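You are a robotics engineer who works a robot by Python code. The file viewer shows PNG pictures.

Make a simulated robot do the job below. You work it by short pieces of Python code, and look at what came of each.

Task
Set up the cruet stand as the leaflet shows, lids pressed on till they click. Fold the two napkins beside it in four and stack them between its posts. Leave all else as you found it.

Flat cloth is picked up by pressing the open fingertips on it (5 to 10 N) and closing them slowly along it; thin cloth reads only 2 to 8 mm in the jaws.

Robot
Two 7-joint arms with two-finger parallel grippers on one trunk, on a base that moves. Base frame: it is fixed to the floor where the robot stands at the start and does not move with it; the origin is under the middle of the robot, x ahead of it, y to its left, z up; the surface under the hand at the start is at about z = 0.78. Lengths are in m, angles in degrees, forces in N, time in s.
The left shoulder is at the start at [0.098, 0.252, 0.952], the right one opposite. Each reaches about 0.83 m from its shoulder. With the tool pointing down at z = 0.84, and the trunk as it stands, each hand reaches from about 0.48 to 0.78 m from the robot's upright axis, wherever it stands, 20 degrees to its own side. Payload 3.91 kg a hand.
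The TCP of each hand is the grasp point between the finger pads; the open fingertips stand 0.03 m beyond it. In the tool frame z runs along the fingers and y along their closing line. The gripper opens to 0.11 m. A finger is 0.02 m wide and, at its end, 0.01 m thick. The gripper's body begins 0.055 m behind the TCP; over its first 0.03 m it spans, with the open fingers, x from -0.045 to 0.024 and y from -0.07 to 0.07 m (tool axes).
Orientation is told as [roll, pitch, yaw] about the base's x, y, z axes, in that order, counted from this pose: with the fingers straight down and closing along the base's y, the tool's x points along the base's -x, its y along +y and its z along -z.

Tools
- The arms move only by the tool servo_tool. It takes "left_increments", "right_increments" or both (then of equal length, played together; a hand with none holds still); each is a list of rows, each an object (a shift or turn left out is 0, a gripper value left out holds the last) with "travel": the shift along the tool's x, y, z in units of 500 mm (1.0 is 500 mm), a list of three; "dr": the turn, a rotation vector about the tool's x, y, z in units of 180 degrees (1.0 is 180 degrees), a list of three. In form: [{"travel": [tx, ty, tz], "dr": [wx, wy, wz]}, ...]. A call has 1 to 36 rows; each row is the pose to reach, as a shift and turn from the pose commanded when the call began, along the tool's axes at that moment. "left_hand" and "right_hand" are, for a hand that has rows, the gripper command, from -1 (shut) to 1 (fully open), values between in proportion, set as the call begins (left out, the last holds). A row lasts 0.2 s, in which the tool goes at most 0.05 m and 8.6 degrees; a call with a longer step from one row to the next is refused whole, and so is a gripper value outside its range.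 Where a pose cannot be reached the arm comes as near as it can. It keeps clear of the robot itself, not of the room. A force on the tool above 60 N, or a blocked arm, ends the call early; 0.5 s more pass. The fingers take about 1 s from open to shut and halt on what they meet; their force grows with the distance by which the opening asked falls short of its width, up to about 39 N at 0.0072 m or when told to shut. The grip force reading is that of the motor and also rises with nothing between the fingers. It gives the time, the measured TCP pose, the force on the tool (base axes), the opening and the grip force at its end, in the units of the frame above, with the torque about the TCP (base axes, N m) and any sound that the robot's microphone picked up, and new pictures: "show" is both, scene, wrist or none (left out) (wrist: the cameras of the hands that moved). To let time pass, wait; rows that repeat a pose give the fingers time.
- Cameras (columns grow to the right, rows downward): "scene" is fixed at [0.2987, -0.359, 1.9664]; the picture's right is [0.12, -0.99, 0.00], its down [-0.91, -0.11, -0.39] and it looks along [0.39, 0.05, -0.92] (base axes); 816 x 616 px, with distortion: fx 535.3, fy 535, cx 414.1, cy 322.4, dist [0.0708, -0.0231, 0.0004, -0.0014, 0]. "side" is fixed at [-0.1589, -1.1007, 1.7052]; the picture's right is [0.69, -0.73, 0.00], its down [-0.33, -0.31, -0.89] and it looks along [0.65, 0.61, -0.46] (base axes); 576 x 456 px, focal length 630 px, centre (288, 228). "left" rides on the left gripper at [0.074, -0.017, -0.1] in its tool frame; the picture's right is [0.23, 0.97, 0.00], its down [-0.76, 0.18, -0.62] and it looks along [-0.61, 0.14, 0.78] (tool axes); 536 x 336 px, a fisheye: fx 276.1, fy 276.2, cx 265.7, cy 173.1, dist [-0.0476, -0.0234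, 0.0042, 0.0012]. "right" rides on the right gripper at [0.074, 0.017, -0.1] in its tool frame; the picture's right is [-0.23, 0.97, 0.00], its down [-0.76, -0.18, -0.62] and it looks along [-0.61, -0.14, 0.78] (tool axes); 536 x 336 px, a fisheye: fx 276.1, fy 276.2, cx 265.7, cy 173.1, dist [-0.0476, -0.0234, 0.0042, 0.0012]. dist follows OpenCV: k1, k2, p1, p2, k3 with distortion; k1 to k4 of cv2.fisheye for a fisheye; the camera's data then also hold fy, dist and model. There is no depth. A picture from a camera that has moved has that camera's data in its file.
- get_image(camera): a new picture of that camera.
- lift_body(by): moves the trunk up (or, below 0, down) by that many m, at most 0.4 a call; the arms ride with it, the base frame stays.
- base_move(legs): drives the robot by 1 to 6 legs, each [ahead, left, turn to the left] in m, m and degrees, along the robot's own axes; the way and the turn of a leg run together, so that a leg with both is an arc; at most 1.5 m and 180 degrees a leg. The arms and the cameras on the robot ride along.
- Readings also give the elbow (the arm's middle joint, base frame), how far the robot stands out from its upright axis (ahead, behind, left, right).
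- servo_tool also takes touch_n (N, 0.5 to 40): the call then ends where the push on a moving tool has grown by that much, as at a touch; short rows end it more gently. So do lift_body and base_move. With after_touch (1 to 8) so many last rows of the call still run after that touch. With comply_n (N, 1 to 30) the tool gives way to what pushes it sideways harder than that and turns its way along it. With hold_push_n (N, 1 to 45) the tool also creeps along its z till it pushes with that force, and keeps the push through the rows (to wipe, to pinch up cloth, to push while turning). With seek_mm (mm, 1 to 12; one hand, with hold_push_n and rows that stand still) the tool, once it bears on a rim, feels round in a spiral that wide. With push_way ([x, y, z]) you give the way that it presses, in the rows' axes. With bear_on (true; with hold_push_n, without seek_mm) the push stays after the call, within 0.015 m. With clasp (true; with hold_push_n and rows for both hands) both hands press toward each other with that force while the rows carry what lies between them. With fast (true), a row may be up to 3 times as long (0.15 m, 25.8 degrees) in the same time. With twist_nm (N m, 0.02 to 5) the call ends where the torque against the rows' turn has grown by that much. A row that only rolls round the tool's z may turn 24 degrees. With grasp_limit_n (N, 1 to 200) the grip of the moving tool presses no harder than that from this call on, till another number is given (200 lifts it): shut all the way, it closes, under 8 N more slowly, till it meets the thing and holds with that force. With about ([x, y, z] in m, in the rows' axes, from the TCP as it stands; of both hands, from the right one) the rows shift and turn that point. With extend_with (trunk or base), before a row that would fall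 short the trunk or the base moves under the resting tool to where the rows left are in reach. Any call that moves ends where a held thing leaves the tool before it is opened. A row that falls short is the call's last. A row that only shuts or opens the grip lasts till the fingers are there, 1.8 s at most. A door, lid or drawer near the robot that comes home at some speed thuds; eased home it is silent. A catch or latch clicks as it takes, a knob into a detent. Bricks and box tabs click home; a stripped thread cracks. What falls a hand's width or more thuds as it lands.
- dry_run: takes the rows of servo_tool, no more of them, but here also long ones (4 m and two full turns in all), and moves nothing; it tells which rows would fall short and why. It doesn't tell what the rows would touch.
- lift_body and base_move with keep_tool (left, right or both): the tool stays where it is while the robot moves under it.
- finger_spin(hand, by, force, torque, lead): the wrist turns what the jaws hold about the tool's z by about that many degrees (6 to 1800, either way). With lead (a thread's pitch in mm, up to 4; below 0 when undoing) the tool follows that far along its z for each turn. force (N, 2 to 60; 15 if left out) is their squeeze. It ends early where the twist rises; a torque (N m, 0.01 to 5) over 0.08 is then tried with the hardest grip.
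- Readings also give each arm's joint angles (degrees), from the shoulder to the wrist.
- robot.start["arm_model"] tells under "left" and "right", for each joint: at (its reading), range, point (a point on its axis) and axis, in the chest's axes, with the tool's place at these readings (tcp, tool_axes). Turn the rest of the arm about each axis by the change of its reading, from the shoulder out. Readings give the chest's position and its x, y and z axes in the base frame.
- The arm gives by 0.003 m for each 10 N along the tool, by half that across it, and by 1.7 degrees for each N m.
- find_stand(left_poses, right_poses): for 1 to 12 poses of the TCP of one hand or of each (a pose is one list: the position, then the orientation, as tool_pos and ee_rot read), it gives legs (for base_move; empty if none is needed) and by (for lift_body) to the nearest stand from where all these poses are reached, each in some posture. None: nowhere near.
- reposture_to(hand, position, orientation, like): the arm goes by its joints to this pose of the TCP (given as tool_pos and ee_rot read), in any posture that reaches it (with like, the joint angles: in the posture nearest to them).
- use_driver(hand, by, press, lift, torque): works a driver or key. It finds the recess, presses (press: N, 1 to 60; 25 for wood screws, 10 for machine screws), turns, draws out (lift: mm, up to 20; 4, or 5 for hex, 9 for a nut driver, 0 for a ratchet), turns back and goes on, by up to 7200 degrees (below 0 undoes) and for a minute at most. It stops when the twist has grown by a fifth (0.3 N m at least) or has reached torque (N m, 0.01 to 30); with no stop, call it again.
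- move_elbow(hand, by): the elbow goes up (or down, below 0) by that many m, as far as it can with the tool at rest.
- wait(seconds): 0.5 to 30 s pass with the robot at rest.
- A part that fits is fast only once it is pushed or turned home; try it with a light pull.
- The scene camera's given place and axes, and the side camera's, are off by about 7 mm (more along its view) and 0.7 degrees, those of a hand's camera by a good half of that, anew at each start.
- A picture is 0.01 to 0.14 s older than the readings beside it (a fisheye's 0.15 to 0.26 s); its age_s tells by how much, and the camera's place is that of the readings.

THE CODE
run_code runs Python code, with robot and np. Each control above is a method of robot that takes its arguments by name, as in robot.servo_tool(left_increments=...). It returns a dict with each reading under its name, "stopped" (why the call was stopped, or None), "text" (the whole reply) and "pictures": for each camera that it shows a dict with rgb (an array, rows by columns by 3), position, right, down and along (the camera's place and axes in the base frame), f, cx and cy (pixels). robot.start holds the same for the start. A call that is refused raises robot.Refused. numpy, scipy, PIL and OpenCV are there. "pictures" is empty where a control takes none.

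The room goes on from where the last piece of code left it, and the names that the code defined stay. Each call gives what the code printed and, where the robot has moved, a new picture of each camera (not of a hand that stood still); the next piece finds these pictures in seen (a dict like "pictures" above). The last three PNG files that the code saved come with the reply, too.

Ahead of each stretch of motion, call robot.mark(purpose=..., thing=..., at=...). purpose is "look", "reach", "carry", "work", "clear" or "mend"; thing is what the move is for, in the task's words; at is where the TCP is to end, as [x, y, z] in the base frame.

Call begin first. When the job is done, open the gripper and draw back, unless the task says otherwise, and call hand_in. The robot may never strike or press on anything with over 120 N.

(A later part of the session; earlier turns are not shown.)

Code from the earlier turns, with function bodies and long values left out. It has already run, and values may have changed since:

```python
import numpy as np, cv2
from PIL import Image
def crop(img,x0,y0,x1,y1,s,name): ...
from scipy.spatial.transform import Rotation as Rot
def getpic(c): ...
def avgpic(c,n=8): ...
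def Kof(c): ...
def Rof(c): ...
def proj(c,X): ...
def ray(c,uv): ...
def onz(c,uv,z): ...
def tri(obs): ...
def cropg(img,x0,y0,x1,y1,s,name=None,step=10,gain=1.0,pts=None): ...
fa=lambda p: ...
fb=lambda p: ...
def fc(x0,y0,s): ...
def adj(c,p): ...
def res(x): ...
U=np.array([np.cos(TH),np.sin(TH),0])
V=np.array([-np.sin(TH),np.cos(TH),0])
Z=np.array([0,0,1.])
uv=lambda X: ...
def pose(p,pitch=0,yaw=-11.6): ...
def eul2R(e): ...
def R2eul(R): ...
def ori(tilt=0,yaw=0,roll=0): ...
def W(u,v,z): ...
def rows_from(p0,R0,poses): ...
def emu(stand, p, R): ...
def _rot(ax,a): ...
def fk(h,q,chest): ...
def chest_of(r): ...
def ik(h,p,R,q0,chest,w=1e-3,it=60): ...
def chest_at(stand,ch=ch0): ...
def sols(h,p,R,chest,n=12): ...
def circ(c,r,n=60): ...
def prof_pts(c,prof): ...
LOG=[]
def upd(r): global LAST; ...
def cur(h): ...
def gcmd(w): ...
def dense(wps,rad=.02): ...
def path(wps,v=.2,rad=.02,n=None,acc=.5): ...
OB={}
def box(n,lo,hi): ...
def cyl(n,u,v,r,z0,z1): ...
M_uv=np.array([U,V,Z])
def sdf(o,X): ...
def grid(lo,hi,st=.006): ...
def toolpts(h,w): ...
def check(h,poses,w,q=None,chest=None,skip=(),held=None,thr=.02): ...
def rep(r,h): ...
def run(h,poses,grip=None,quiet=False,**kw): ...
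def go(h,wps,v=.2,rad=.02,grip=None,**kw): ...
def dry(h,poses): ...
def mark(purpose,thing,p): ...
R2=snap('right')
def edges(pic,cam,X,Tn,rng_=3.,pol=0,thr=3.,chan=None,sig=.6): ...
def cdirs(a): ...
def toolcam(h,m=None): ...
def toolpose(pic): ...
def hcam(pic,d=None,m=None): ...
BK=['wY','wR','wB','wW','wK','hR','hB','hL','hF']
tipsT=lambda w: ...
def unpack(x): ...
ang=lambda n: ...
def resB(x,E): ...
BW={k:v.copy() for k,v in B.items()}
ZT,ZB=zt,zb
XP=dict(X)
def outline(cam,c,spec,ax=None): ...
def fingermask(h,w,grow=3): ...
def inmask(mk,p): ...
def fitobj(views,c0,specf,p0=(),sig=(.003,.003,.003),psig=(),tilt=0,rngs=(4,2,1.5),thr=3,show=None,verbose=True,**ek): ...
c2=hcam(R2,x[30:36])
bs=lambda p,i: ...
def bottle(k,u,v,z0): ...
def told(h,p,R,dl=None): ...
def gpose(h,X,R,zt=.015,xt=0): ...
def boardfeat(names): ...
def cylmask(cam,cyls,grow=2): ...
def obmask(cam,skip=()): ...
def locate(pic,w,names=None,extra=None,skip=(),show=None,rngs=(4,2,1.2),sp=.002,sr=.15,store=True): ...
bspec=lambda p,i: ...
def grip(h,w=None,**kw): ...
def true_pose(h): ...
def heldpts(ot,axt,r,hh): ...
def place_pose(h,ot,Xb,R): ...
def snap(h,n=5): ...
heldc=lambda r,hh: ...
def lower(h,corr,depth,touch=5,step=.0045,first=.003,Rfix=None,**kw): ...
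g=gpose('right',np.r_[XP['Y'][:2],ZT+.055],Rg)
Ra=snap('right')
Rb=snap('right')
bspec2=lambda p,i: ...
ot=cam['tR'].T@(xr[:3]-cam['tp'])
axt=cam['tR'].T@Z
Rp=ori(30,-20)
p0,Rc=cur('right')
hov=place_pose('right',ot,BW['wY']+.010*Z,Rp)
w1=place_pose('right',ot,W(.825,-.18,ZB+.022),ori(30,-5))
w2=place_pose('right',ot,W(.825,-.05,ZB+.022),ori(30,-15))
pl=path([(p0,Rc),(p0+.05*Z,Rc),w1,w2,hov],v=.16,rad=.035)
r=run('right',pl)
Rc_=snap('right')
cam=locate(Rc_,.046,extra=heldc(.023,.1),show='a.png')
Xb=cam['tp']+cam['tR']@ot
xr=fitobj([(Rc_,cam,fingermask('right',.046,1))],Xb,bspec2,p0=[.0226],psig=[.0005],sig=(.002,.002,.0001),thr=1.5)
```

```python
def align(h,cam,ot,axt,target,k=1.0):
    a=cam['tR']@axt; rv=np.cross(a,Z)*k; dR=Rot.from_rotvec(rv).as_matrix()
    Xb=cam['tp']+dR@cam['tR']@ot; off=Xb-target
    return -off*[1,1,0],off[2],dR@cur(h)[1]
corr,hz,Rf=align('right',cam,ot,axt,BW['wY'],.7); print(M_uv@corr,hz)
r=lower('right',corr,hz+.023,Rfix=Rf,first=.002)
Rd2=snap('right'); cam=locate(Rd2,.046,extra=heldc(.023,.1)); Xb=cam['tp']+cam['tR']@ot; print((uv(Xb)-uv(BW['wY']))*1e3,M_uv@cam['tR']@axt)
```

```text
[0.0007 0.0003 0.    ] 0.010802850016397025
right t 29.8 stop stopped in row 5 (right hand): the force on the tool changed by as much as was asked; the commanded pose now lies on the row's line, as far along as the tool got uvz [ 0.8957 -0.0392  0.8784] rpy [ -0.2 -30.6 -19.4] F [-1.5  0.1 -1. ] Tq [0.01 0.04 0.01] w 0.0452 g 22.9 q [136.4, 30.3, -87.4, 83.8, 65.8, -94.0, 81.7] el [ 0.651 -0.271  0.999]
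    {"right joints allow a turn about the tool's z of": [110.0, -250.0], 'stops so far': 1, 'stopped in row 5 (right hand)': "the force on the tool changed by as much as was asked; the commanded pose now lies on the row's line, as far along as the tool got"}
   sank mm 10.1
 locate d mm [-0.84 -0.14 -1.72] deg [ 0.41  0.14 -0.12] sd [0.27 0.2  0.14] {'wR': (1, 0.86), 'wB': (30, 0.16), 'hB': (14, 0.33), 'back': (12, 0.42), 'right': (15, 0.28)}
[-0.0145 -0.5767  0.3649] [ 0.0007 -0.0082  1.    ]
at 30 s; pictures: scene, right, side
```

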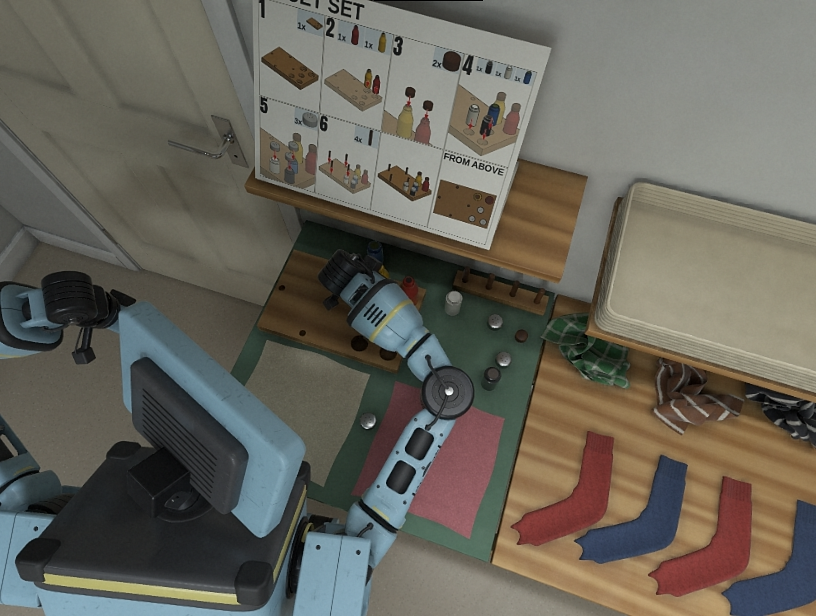

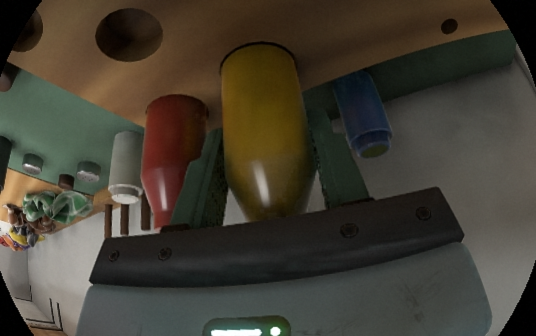

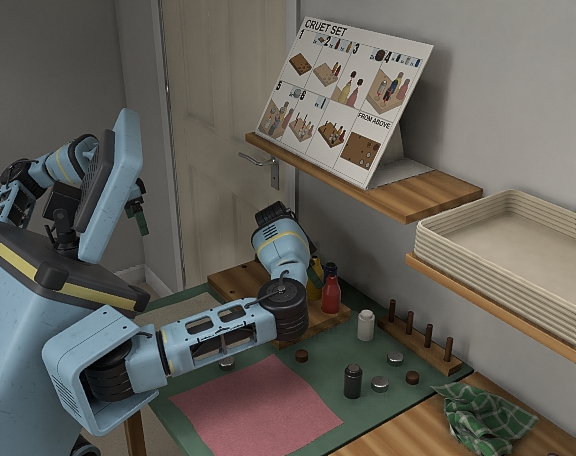

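```python
o,t=cdirs(ang(80))
a=cropg(Rd2['rgb'],205,25,315,95,12,gain=2.5,step=5); b=cropg(Rd2['rgb'],205,25,315,95,12,gain=2.5,step=5,pts=[proj(cam,BW['wY']+.024*o),proj(cam,Xb+.023*o)])
Image.fromarray(np.vstack([a,b])).save('a.png')
mk=fingermask('right',.046,1)
xw=fitobj([(Rd2,cam,mk)],BW['wY'],lambda p,i:[('arc',.024,0,-85,85,30)],sig=(.002,.002,.0001),rngs=(1.5,1.2,1),chan=[.7,.3,0]); print((uv(xw[:3])-uv(BW['wY']))*1e3)
xb=fitobj([(Rd2,cam,mk)],Xb,lambda p,i:[('arc',p[0],0,-80,80,30)],p0=[.023],psig=[.0005],sig=(.002,.002,.0001),rngs=(1.5,1.2,1),chan=[-.7,-.3,0]); print((uv(xb[:3])-uv(BW['wY']))*1e3)
```

```text
fit uvz [ 0.9013 -0.041   0.8091] tilt [0. 0.] p [] n 29 med 0.13 sd mm [0.1  0.11 0.1 ]
[-0.5814 -0.2811  0.0177]
  fit uvz [ 0.902  -0.0416  0.8095] tilt [ 0. -0.] p [0.0228] n 30 med 0.06 sd mm [0.17 0.14 0.1 ]
[ 0.07   -0.8029  0.3642]
at 30 s; pictures: a.png
```

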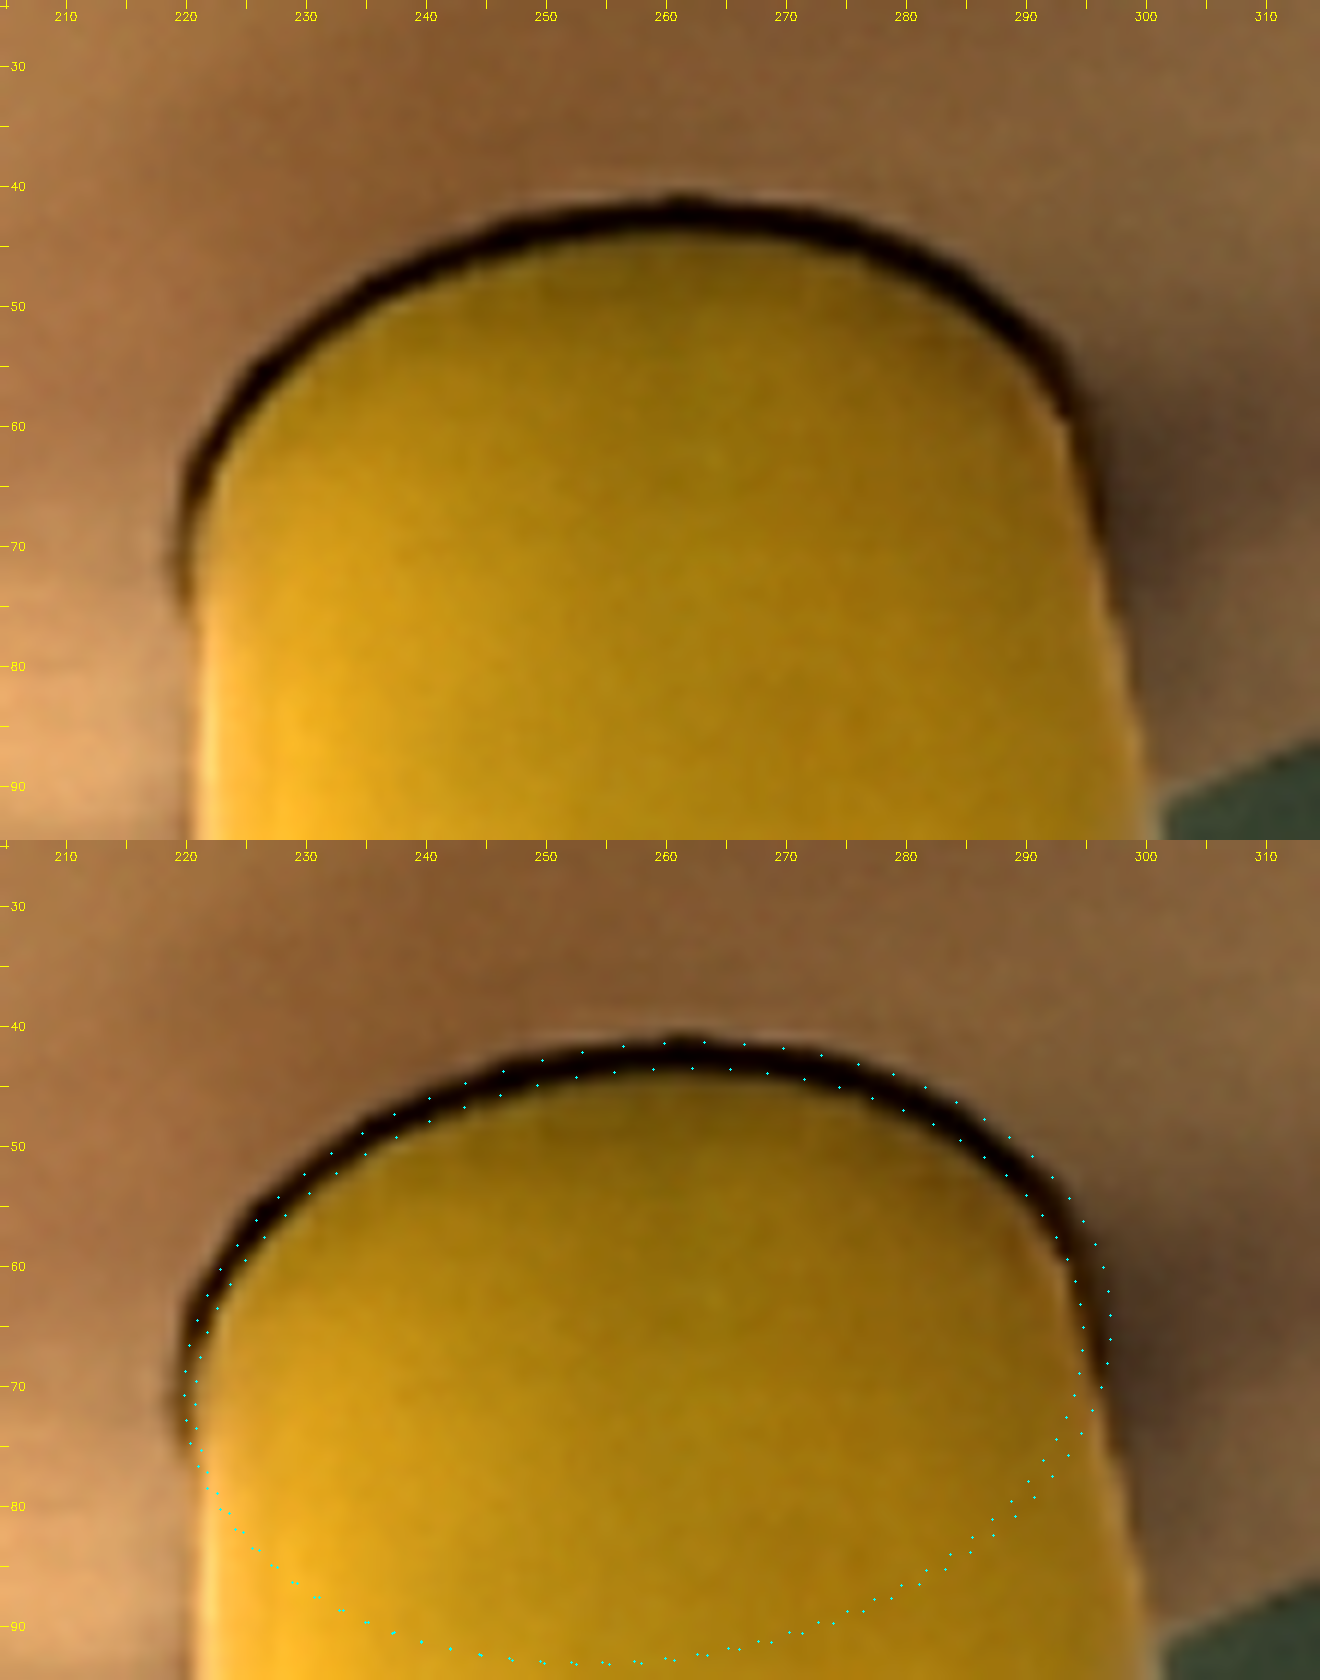

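```python
r=lower('right',-.001*U+.0005*V,.024,first=-.0003,step=.004)
Rd3=snap('right'); cam=locate(Rd3,.046,extra=heldc(.023,.1)); Xb=cam['tp']+cam['tR']@ot; print((uv(Xb)-uv(BW['wY']))*1e3,M_uv@cam['tR']@axt)
```

```text
right t 32.0 stop stopped in row 8 (right hand): the force on the tool changed by as much as was asked; the commanded pose now lies on the row's line, as far along as the tool got uvz [ 0.8946 -0.0387  0.8608] rpy [ -0.2 -30.7 -19.4] F [-0.1 -0.3  0.6] Tq [ 0.04 -0.    0.04] w 0.0452 g 22.4 q [134.5, 30.6, -87.6, 84.8, 64.3, -93.1, 82.9] el [ 0.652 -0.272  0.989]
    {"right joints allow a turn about the tool's z of": [110.0, -260.0], 'stops so far': 1, 'stopped in row 8 (right hand)': "the force on the tool changed by as much as was asked; the commanded pose now lies on the row's line, as far along as the tool got"}
   sank mm 17.8
 locate d mm [-0.82  0.34 -1.42] deg [ 0.35  0.15 -0.06] sd [0.13 0.15 0.1 ] {'wR': (1, 0.69), 'wB': (30, 0.11), 'hB': (14, 0.35), 'back': (9, 0.6), 'right': (16, 0.24)}
[ -0.7153   0.3531 -17.0298] [-0.0009 -0.007   1.    ]
at 32 s; pictures: scene, right, side
```

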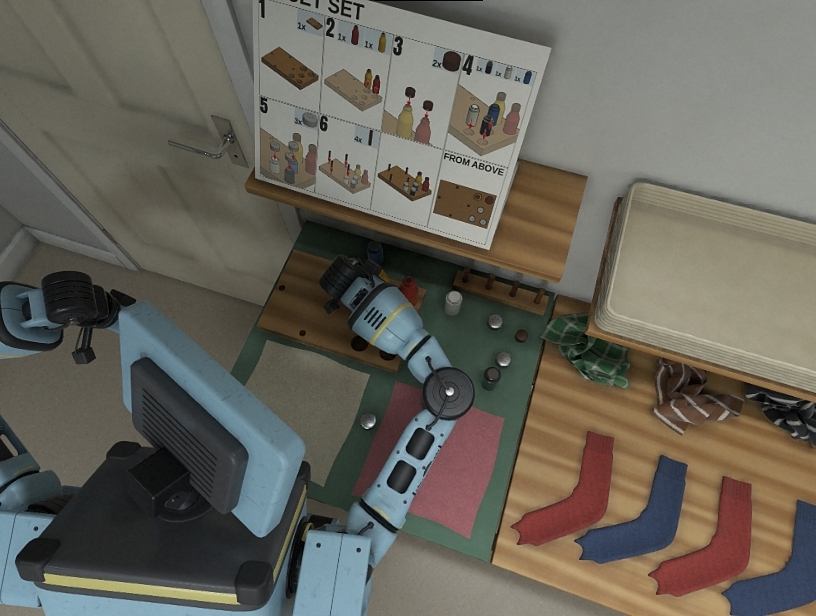

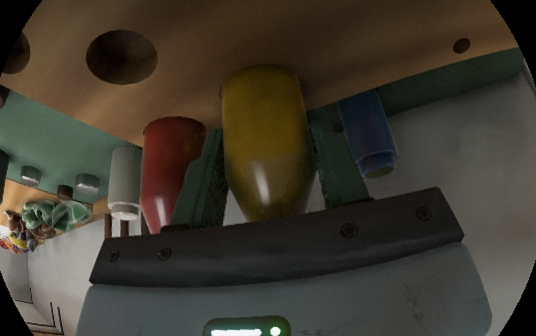

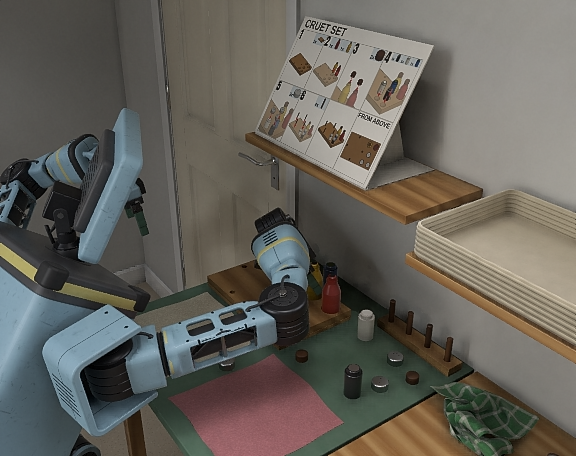

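```python
ZW=ZB-.0185
bottle('Y',*uv(BW['wY'])[:2],ZW)
mark('clear','yellow bottle',cur('right')[0]); r=grip('right',.054)
p0,R0_=cur('right'); fw=-R0_[:,0]*[1,1,0]; fw/=np.linalg.norm(fw)
Rg=ori(20,0); g=gpose('right',np.r_[XP['cap1'][:2],ZT+.009],Rg,.026,.002)
hv=(g[0]+.03*Z,g[1])
pl=path([(p0,R0_),(p0-.06*fw+.03*Z,R0_),(W(.77,-.12,.89),ori(24,-8)),(hv[0]+.025*Z,hv[1]),hv],v=.2,rad=.035); check('right',pl,.054)
check('right',[g],.046,skip=('cap1',))
```

```text
right t 32.6 stop None uvz [ 0.8946 -0.0388  0.8607] rpy [ -0.2 -30.7 -19.4] F [-0.2 -0.4  0.3] Tq [ 0.05 -0.02  0.02] w 0.0541 g 0.0 q [134.5, 30.6, -87.6, 84.8, 64.3, -93.1, 82.8] el [ 0.652 -0.272  0.989]
    {'left_mean force': [-0.09, 0.15, -0.08], 'right_mean force': [-0.34, -0.26, 0.48], "right joints allow a turn about the tool's z of": [110.0, -260.0], 'stops so far': 1}
 check n=10 ikerr 0.0000 q [132.  70. -81. 124.  80. -91.  64.] | fing-Y 0.003@0, fing-R 0.010@0, fing-Yn 0.011@0, fing-board 0.014@9, body-Yn 0.017@0, fing-Rn 0.018@0
 check n=1 ikerr 0.0000 q [130.  71. -85. 125.  76. -87.  65.] | fing-table 0.004@0, fing-board 0.011@0
at 33 s; pictures: scene, right, side
```

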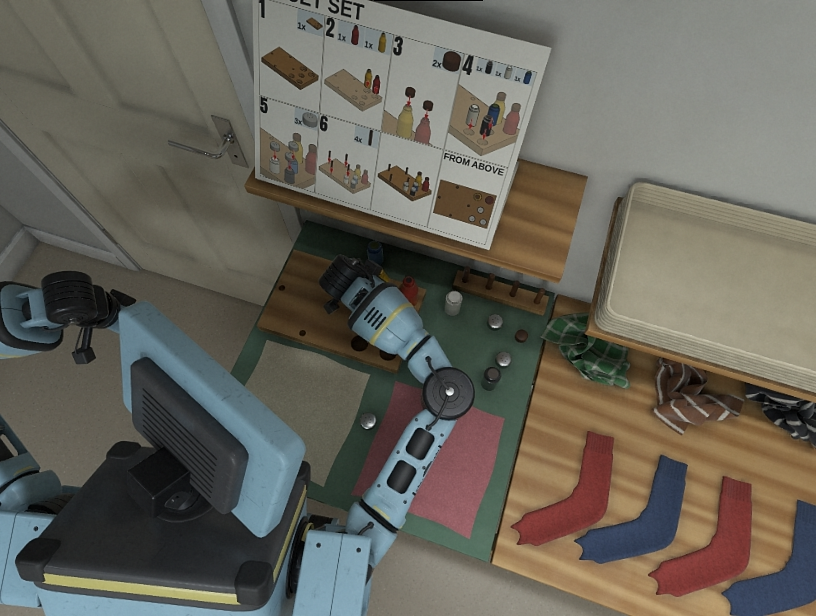

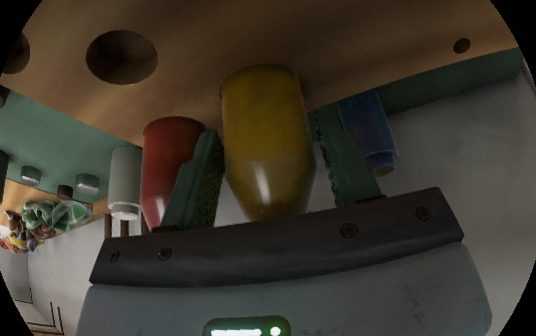

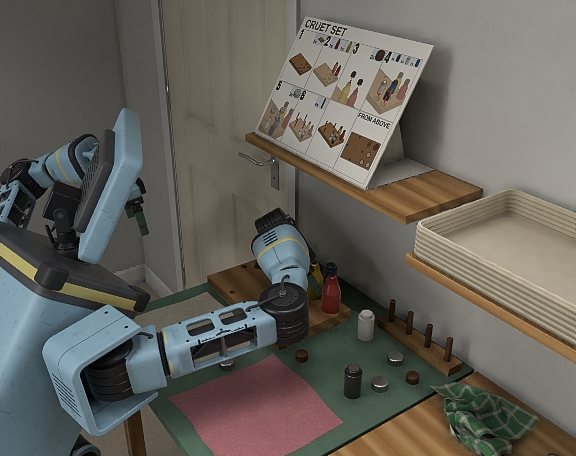

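```python
mark('reach','brown cap for the yellow bottle',g[0]); r=run('right',pl)
Ra2=snap('right'); cam=locate(Ra2,.054,show='a.png',names=BK+['back','right','left'])
capspec=lambda p,i:[('side',p[0],.002,p[1]-.003,5,(1,-1)),('arc',p[0],0,-75,75,16),('arc',p[0]-p[2],p[1],115,245,14)]
xc=fitobj([(Ra2,cam,fingermask('right',.054,1))],np.r_[XP['cap1'][:2],ZT],capspec,p0=[.0143,.016,.0005],psig=[.001,.002,.0005],sig=(.002,.002,.0001),show='b.png',thr=1.5)
S2=avgpic('scene'); D2=avgpic('side')
```

```text
right t 34.9 stop None uvz [ 0.7453 -0.197   0.8451] rpy [ -0.4 -20.2   0.2] F [-0.6  0.3  0.1] Tq [-0.04 -0.07 -0.01] w 0.0541 g 0.0 q [131.5, 69.9, -80.6, 123.4, 79.4, -91.4, 63.7] el [ 0.528 -0.459  0.967]
    {"right joints allow a turn about the tool's z of": [110.0, -230.0], 'stops so far': 1}
 locate d mm [-0.22  0.67  4.66] deg [ 0.14 -0.05 -0.24] sd [0.36 0.21 0.35] {'wB': (25, 0.1), 'wW': (25, 0.16), 'wK': (20, 0.15), 'hR': (14, 0.07), 'hB': (8, 0.08), 'back': (3, 0.46)}
  fit uvz [ 0.7496 -0.1963  0.7792] tilt [0. 0.] p [0.0139 0.0159 0.0005] n 40 med 0.11 sd mm [0.19 0.09 0.1 ]
at 35 s; pictures: scene, right, side, a.png, b.png
```

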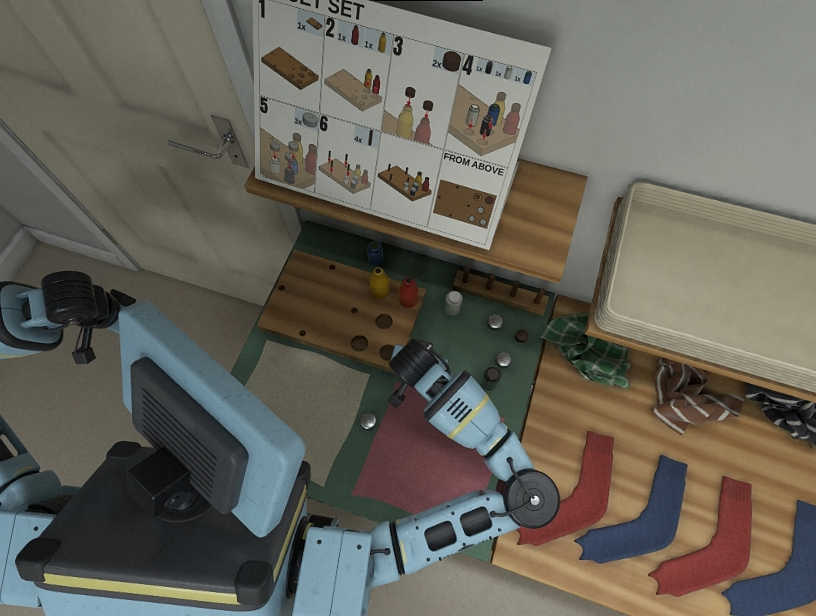

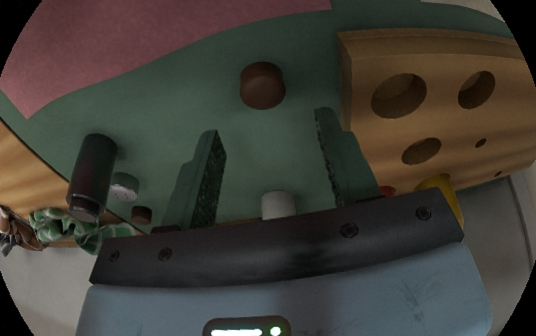

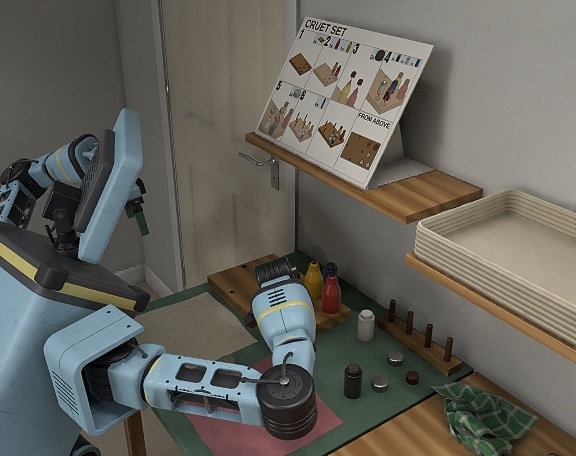

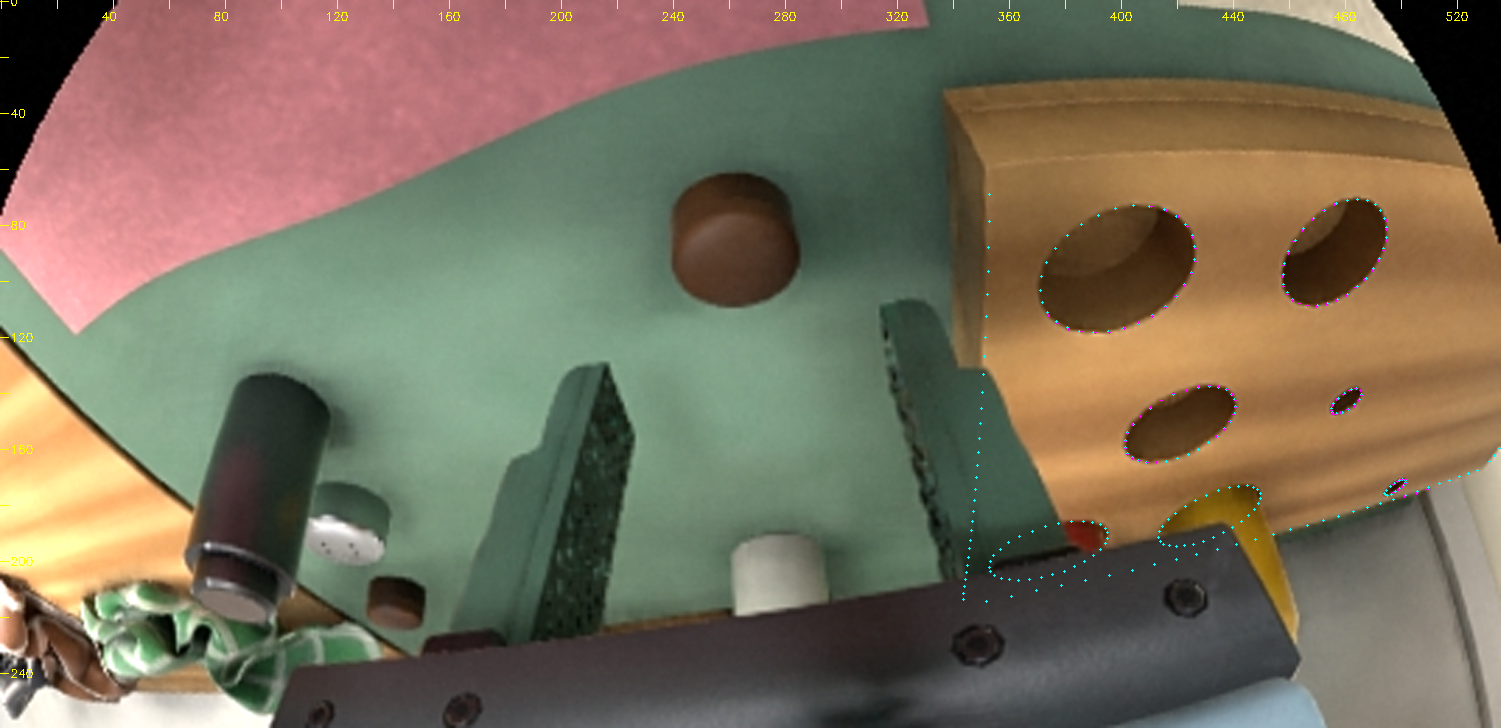

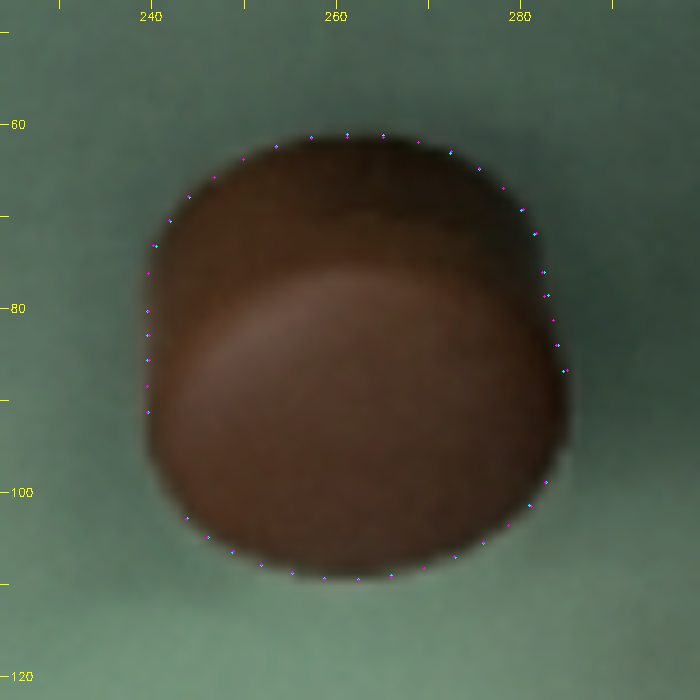

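```python
PTS=[XP['pink'],XP['pBR'],XP['cFR'],XP['cFR']-.03*Z,XP['cFL']]
dl_old=Rd3['dl']
for nm,c_ in(('new',cam),('old',hcam(Ra2,dl_old))):
    print(nm,proj(c_,PTS).round(1).tolist())
    cropg(Ra2['rgb'],0,0,536,260,2.8,'a.png' if nm=='new' else 'b.png',gain=2,step=20,pts=[proj(c_,PTS),proj(c_,circ(np.r_[XP['K'][:2],ZT],.019)),proj(c_,circ(np.r_[XP['W'][:2],ZT],.019)),proj(c_,circ(np.r_[XP['cap2'][:2],ZT],.014)),proj(c_,boardfeat(BK+['front','right'])[0])])
print(LOG[-1]['chest position'],LOG[-2]['chest position'],LOG[-6]['chest position'],LOG[-1]['robot x, y, heading'],LOG[-2]['robot x, y, heading'])
for L in LOG: print(L['time_s'],L['chest position'],L['chest axes'][0],L['trunk travel left (down, up)'])
```

```text
new [[330.9, 8.5], [24.4, 119.1], [352.5, 59.2], [336.9, 31.4], [582.2, 74.4]]
old [[334.2, 14.0], [21.9, 124.7], [356.5, 67.1], [340.0, 37.4], [583.7, 78.3]]
[0.2704, -0.0005, 0.9667] [0.2703, -0.0006, 0.9668] [0.2701, -0.0007, 0.9658] [0.1887, -0.0011, -0.2] [0.1887, -0.0011, -0.2]
2.5 [0.0827, -0.0003, 0.9647] [0.7845, 0.0, -0.6202] [-0.211, 0.303]
15.0 [0.2696, -0.0008, 0.9679] [0.7864, -0.0036, -0.6177] [-0.212, 0.302]
18.5 [0.2704, -0.0007, 0.9658] [0.7852, -0.0035, -0.6193] [-0.212, 0.302]
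21.1 [0.2701, -0.0007, 0.9658] [0.7853, -0.0036, -0.6191] [-0.213, 0.302]
24.1 [0.2701, -0.0007, 0.9655] [0.7852, -0.0036, -0.6192] [-0.213, 0.302]
28.3 [0.2704, -0.0006, 0.9668] [0.7857, -0.0036, -0.6186] [-0.213, 0.302]
29.8 [0.2704, -0.0006, 0.9668] [0.7858, -0.0035, -0.6185] [-0.214, 0.301]
32.0 [0.2703, -0.0006, 0.9668] [0.7858, -0.0036, -0.6185] [-0.214, 0.301]
34.9 [0.2704, -0.0005, 0.9667] [0.7857, -0.0036, -0.6186] [-0.214, 0.301]
at 35 s; pictures: a.png, b.png
```

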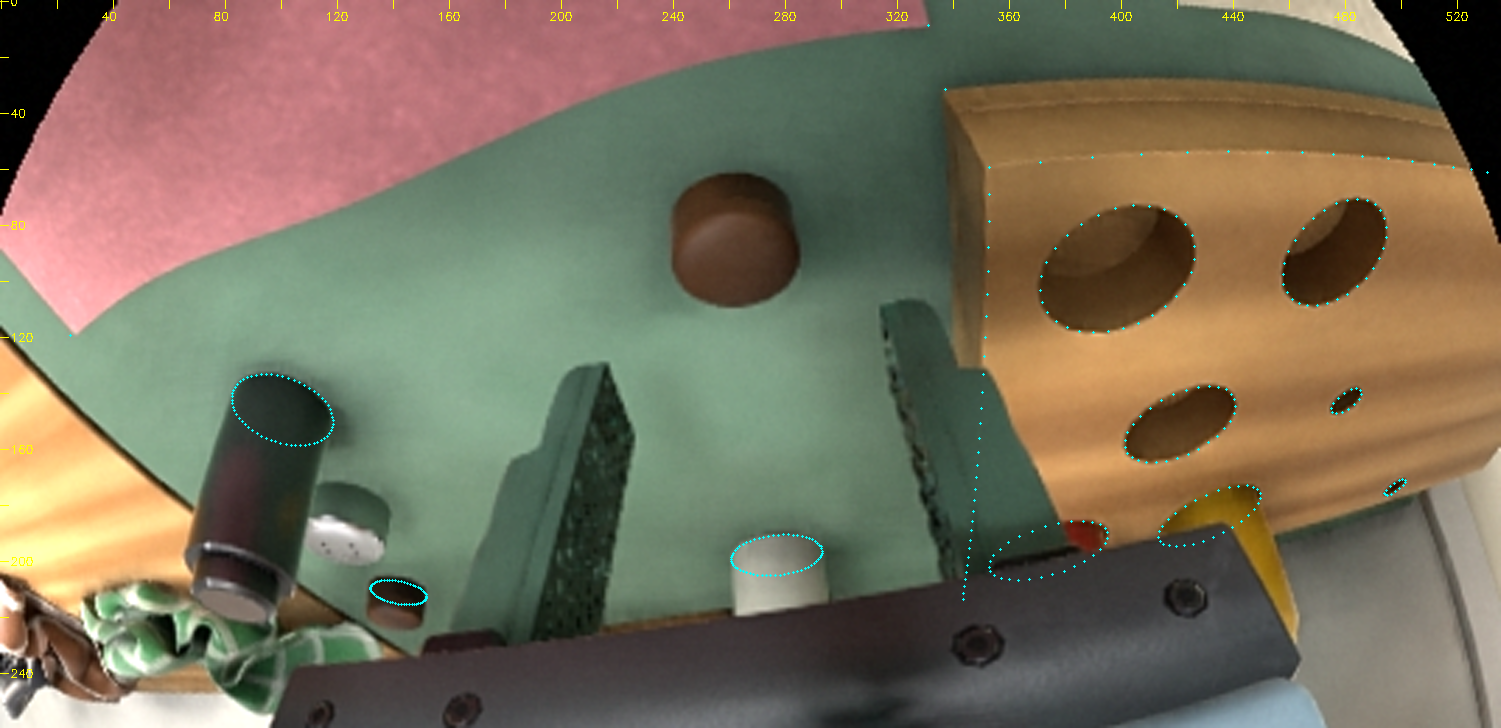

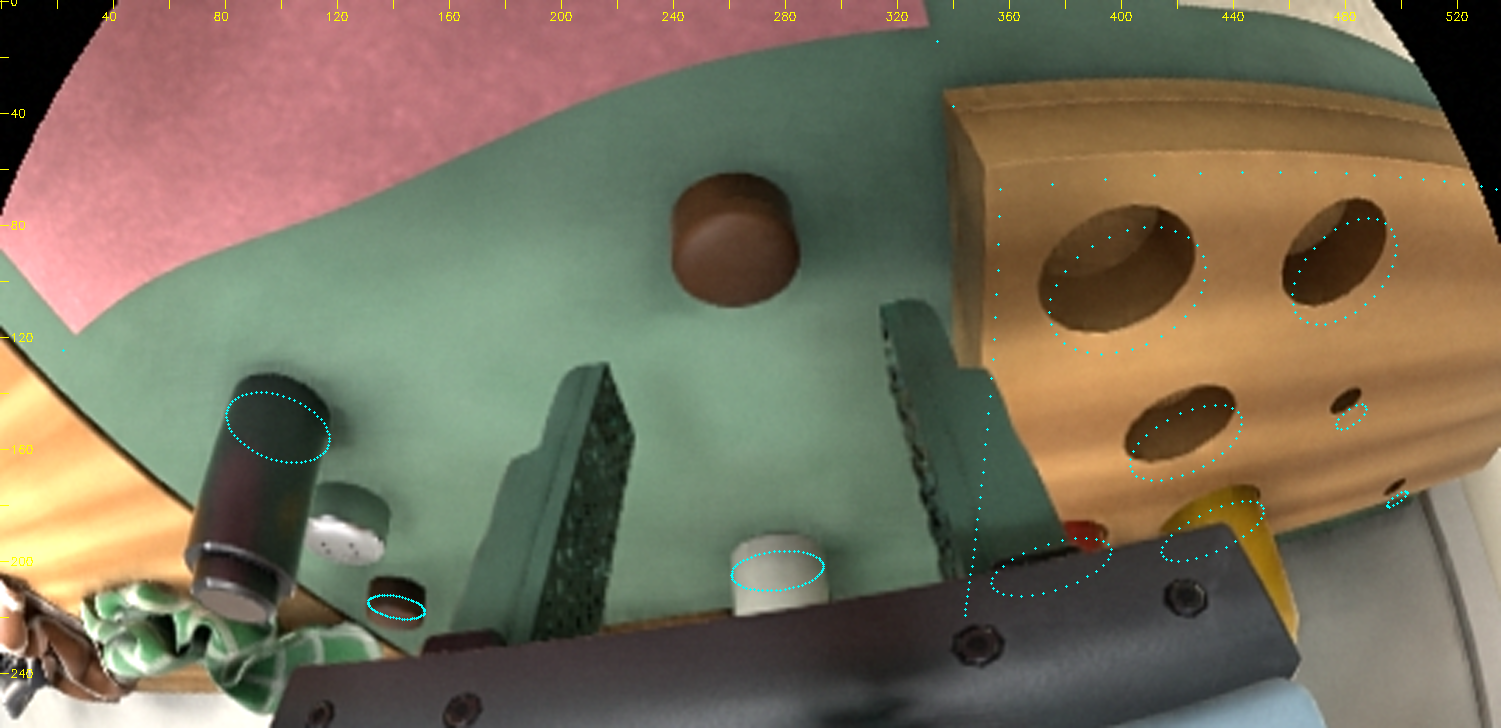

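```python
r=robot.get_image(camera='right'); print({k:v for k,v in r.items() if k!='pictures'},r['pictures']['right']['age_s'],r['pictures']['right']['position'],Ra2['position'],Ra2['age_s'])
print(np.abs(r['pictures']['right']['rgb'].astype(float)-Ra2['rgb']).mean())
r=upd(robot.wait(seconds=.5)); rep(r,'right')
Ra3=snap('right'); print(Ra3['age_s'],np.abs(Ra3['rgb'].astype(float)-Ra2['rgb']).mean()); cam=locate(Ra3,.054,rngs=(8,4,2,1.2))
```

```text
{'stopped': None, 'text': 'taken', 'taken': ''} 0.188 [ 0.5922 -0.3051  0.9133] [ 0.5922 -0.3051  0.9133] 0.188
2.1531701610992657
right t 35.4 stop None uvz [ 0.7453 -0.1971  0.8458] rpy [ -0.4 -20.2   0.1] F [-0.3 -0.1  0.1] Tq [ 0.   -0.05  0.  ] w 0.0541 g 0.1 q [131.5, 69.8, -80.6, 123.4, 79.5, -91.5, 63.8] el [ 0.528 -0.459  0.968]
    {'left_mean force': [0.33, 0.21, 0.05], 'right_mean force': [-0.43, 0.17, 0.17], 'stops so far': 1}
0.2 3.2806077499407724
 locate d mm [-0.19  0.37 -0.54] deg [ 0.04 -0.13 -0.33] sd [0.28 0.12 0.26] {'wB': (24, 0.1), 'wW': (30, 0.13), 'wK': (30, 0.17), 'hR': (14, 0.05), 'hB': (9, 0.09), 'back': (2, 0.58), 'right': (6, 0.42)}
at 35 s; pictures: scene, side
```

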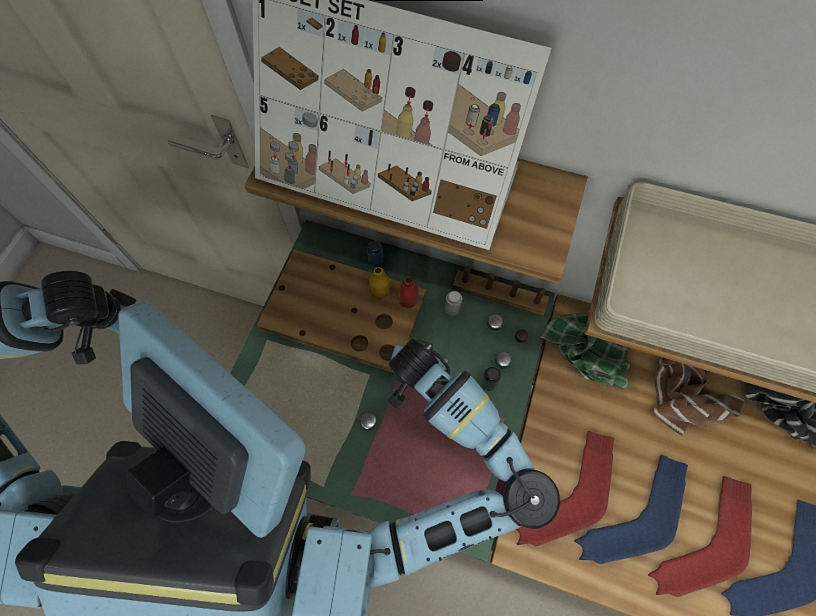

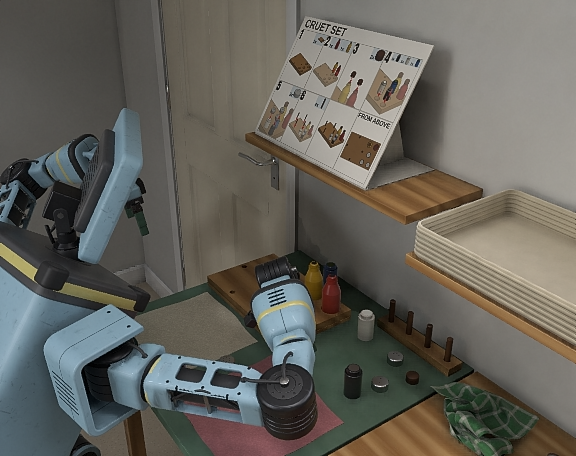

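```python
def settle(h):
    upd(robot.wait(seconds=.5)); return snap(h)
xc=fitobj([(Ra3,cam,fingermask('right',.054,1))],xc[:3],capspec,p0=[.014,.016,.0005],psig=[.001,.002,.0005],sig=(.002,.002,.0001),thr=1.5)
g=gpose('right',xc[:3]+.009*Z,Rg,.026,.002)
pl=path([cur('right'),g],v=.08,acc=.3)
mark('reach','brown cap for the yellow bottle',g[0]); r=run('right',pl,gcmd(.046))
r=grip('right',grasp_limit_n=200)
Rb2=snap('right'); cam=locate(Rb2,r['right_width'],show='a.png')
capheld=lambda p,i:[('arc',.014,0,-62,62,18),('arc',.0135,.016,125,235,14)]
xc2=fitobj([(Rb2,cam,fingermask('right',r['right_width'],1))],xc[:3],capheld,sig=(.002,.002,.0003),thr=1.5,show='b.png')
ot=cam['tR'].T@(xc2[:3]-cam['tp']); axt=cam['tR'].T@Z; print('ot',ot,axt)
```

```text
fit uvz [ 0.7495 -0.1959  0.7792] tilt [0. 0.] p [0.0139 0.0158 0.0004] n 40 med 0.12 sd mm [0.18 0.08 0.1 ]
right t 36.8 stop None uvz [ 0.7422 -0.1959  0.8134] rpy [ -0.  -20.    0.3] F [-0.6 -0.1  0.2] Tq [ 0.02 -0.07  0.  ] w 0.0452 g 0.0 q [127.4, 70.8, -82.0, 125.0, 75.9, -87.6, 64.7] el [ 0.525 -0.462  0.957]
    {"right joints allow a turn about the tool's z of": [110.0, -230.0], 'stops so far': 1}
right t 37.4 stop None uvz [ 0.7422 -0.196   0.8133] rpy [  0.  -20.    0.4] F [-0.5  0.1 -0.2] Tq [-0.01 -0.08 -0.01] w 0.0277 g 39.0 q [127.4, 70.9, -82.0, 125.0, 75.9, -87.6, 64.7] el [ 0.524 -0.462  0.957]
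    {'left_mean force': [0.27, 0.23, 0.08], 'right_mean force': [-0.51, -0.01, 0.02], "right joints allow a turn about the tool's z of": [110.0, -230.0], 'stops so far': 1}
 locate d mm [ 0.34  0.29 -0.51] deg [-0.04 -0.17 -0.34] sd [0.37 0.11 0.26] {'wW': (30, 0.08), 'wK': (30, 0.08), 'hR': (4, 0.17), 'hB': (4, 0.31), 'back': (2, 0.45), 'right': (10, 0.51)}
  fit uvz [ 0.7504 -0.1957  0.7781] tilt [0. 0.] p [] n 30 med 0.07 sd mm [0.29 0.13 0.27]
ot [0.0044 0.     0.0351] [-0.3443 -0.001  -0.9389]
at 37 s; pictures: scene, right, side, a.png, b.png
```

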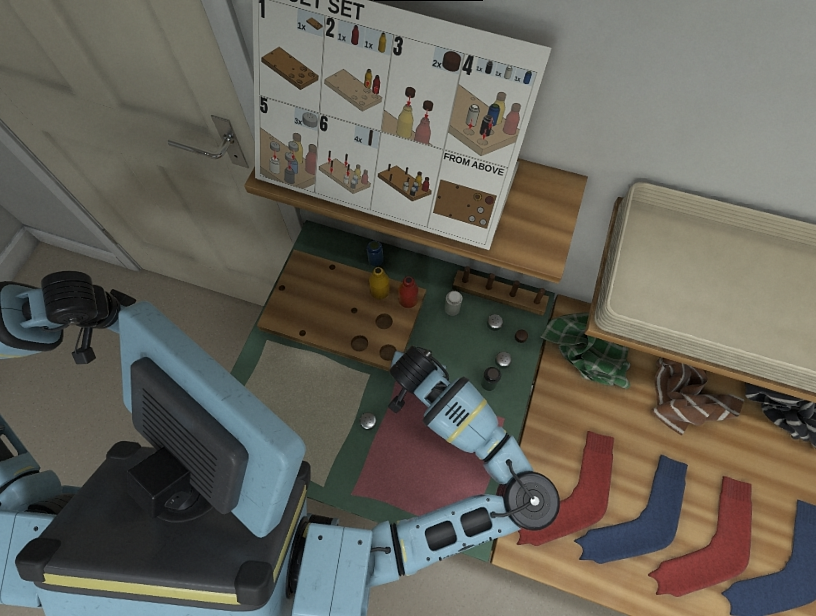

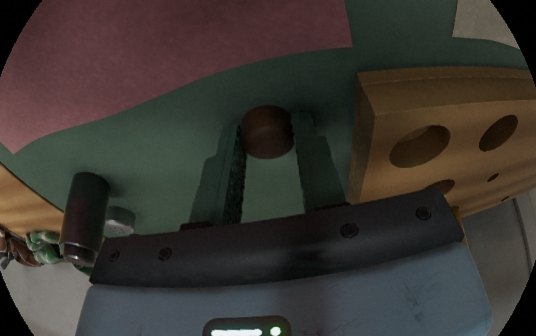

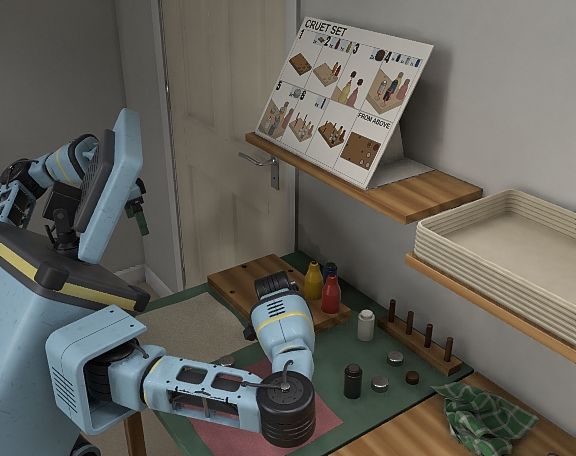

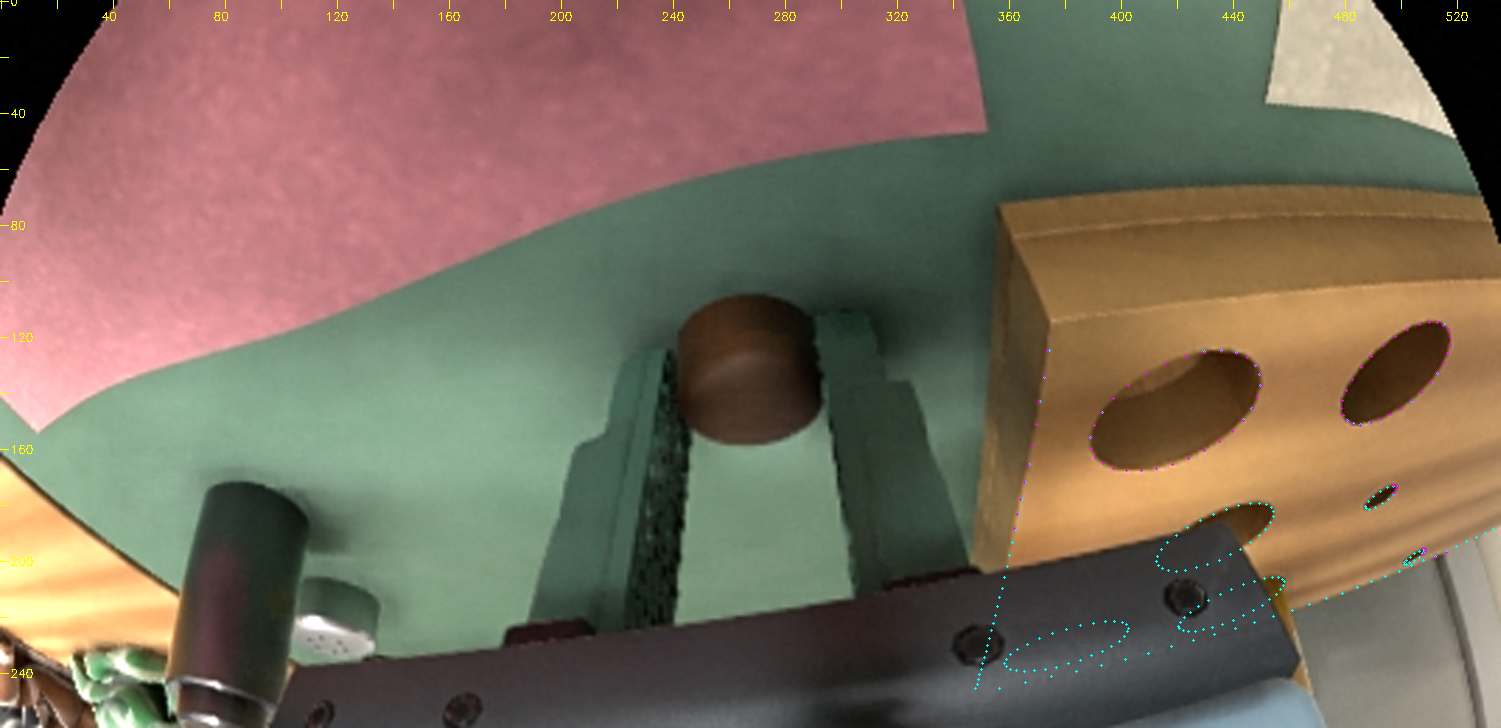

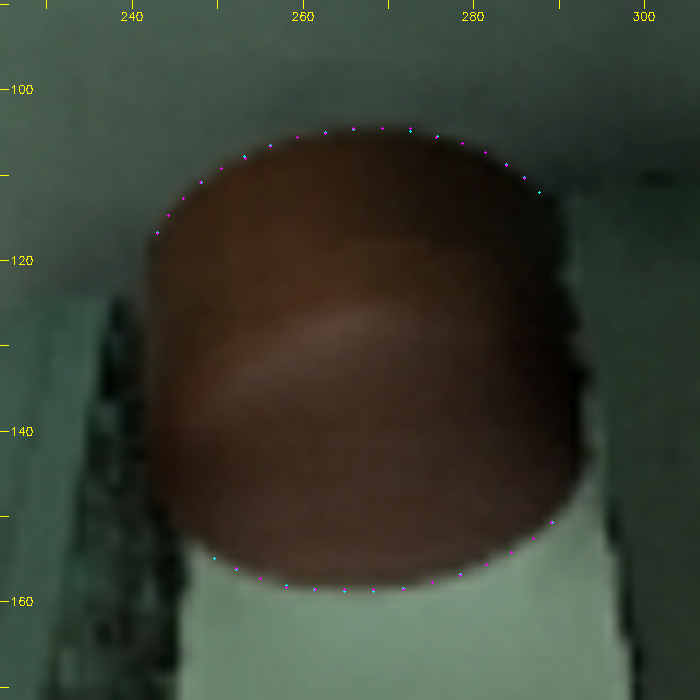

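```python
xc2=fitobj([(Rb2,cam,fingermask('right',.0277,1))],np.r_[xc[:2],ZT],capheld,sig=(.002,.002,.00005),thr=1.5)
ot=cam['tR'].T@(xc2[:3]-cam['tp']); print(ot)
def prof_overlay(pic,cam,c,prof,name,hs=30,zc=.1,gain=2):
    p=proj(cam,np.array(c)+zc*Z)[0]; H,Wd=pic['rgb'].shape[:2]; x0=int(np.clip(p[0]-hs,0,Wd-2*hs)); y0=int(np.clip(p[1]-hs,0,H-2*hs))
    a=cropg(pic['rgb'],x0,y0,x0+2*hs,y0+2*hs,700/(2*hs),gain=gain,step=5); b=cropg(pic['rgb'],x0,y0,x0+2*hs,y0+2*hs,700/(2*hs),gain=gain,step=5,pts=[proj(cam,circ(np.array(c)+z*Z,r,48)) for r,z in prof])
    Image.fromarray(np.hstack([a,b])).save(name)
prof=[(.023,.069),(.0125,.096),(.0125,.102),(.0092,.102),(.0092,.112)]
prof_overlay(R2,c2,np.r_[XP['Y'][:2],ZT],prof,'a.png',hs=25)
prof_overlay(Rb,Rb['cam'],np.r_[BW['wR'][:2],ZW],prof,'b.png',hs=25)
p0,Rc=cur('right'); Rp=ori(20,0); topY=np.r_[BW['wY'][:2],ZW+.112]
hov=place_pose('right',ot,topY+.008*Z,Rp)
pl=path([(p0,Rc),(p0+.06*Z,Rc),place_pose('right',ot,W(.83,-.07,.915),Rp),hov],v=.2,rad=.04)
check('right',pl,.028,skip=('cap1',),held=heldpts(ot,axt,.014,.016),thr=.04)
```

```text
fit uvz [ 0.7494 -0.1955  0.7791] tilt [0. 0.] p [] n 30 med 0.24 sd mm [0.12 0.14 0.09]
[0.0051 0.0002 0.0338]
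 check n=10 ikerr 0.0000 q [140.  30. -80.  74.  79. -97.  53.] | held-Yn 0.002@9, wrist-shelf 0.004@9, fing-Yn 0.004@9, held-table 0.009@0, fing-table 0.011@0, fing-board 0.021@0, fing-Rn 0.027@7, fore-shelf 0.034@9, held-board 0.036@1, held-Rn 0.038@7
at 37 s; pictures: a.png, b.png
```

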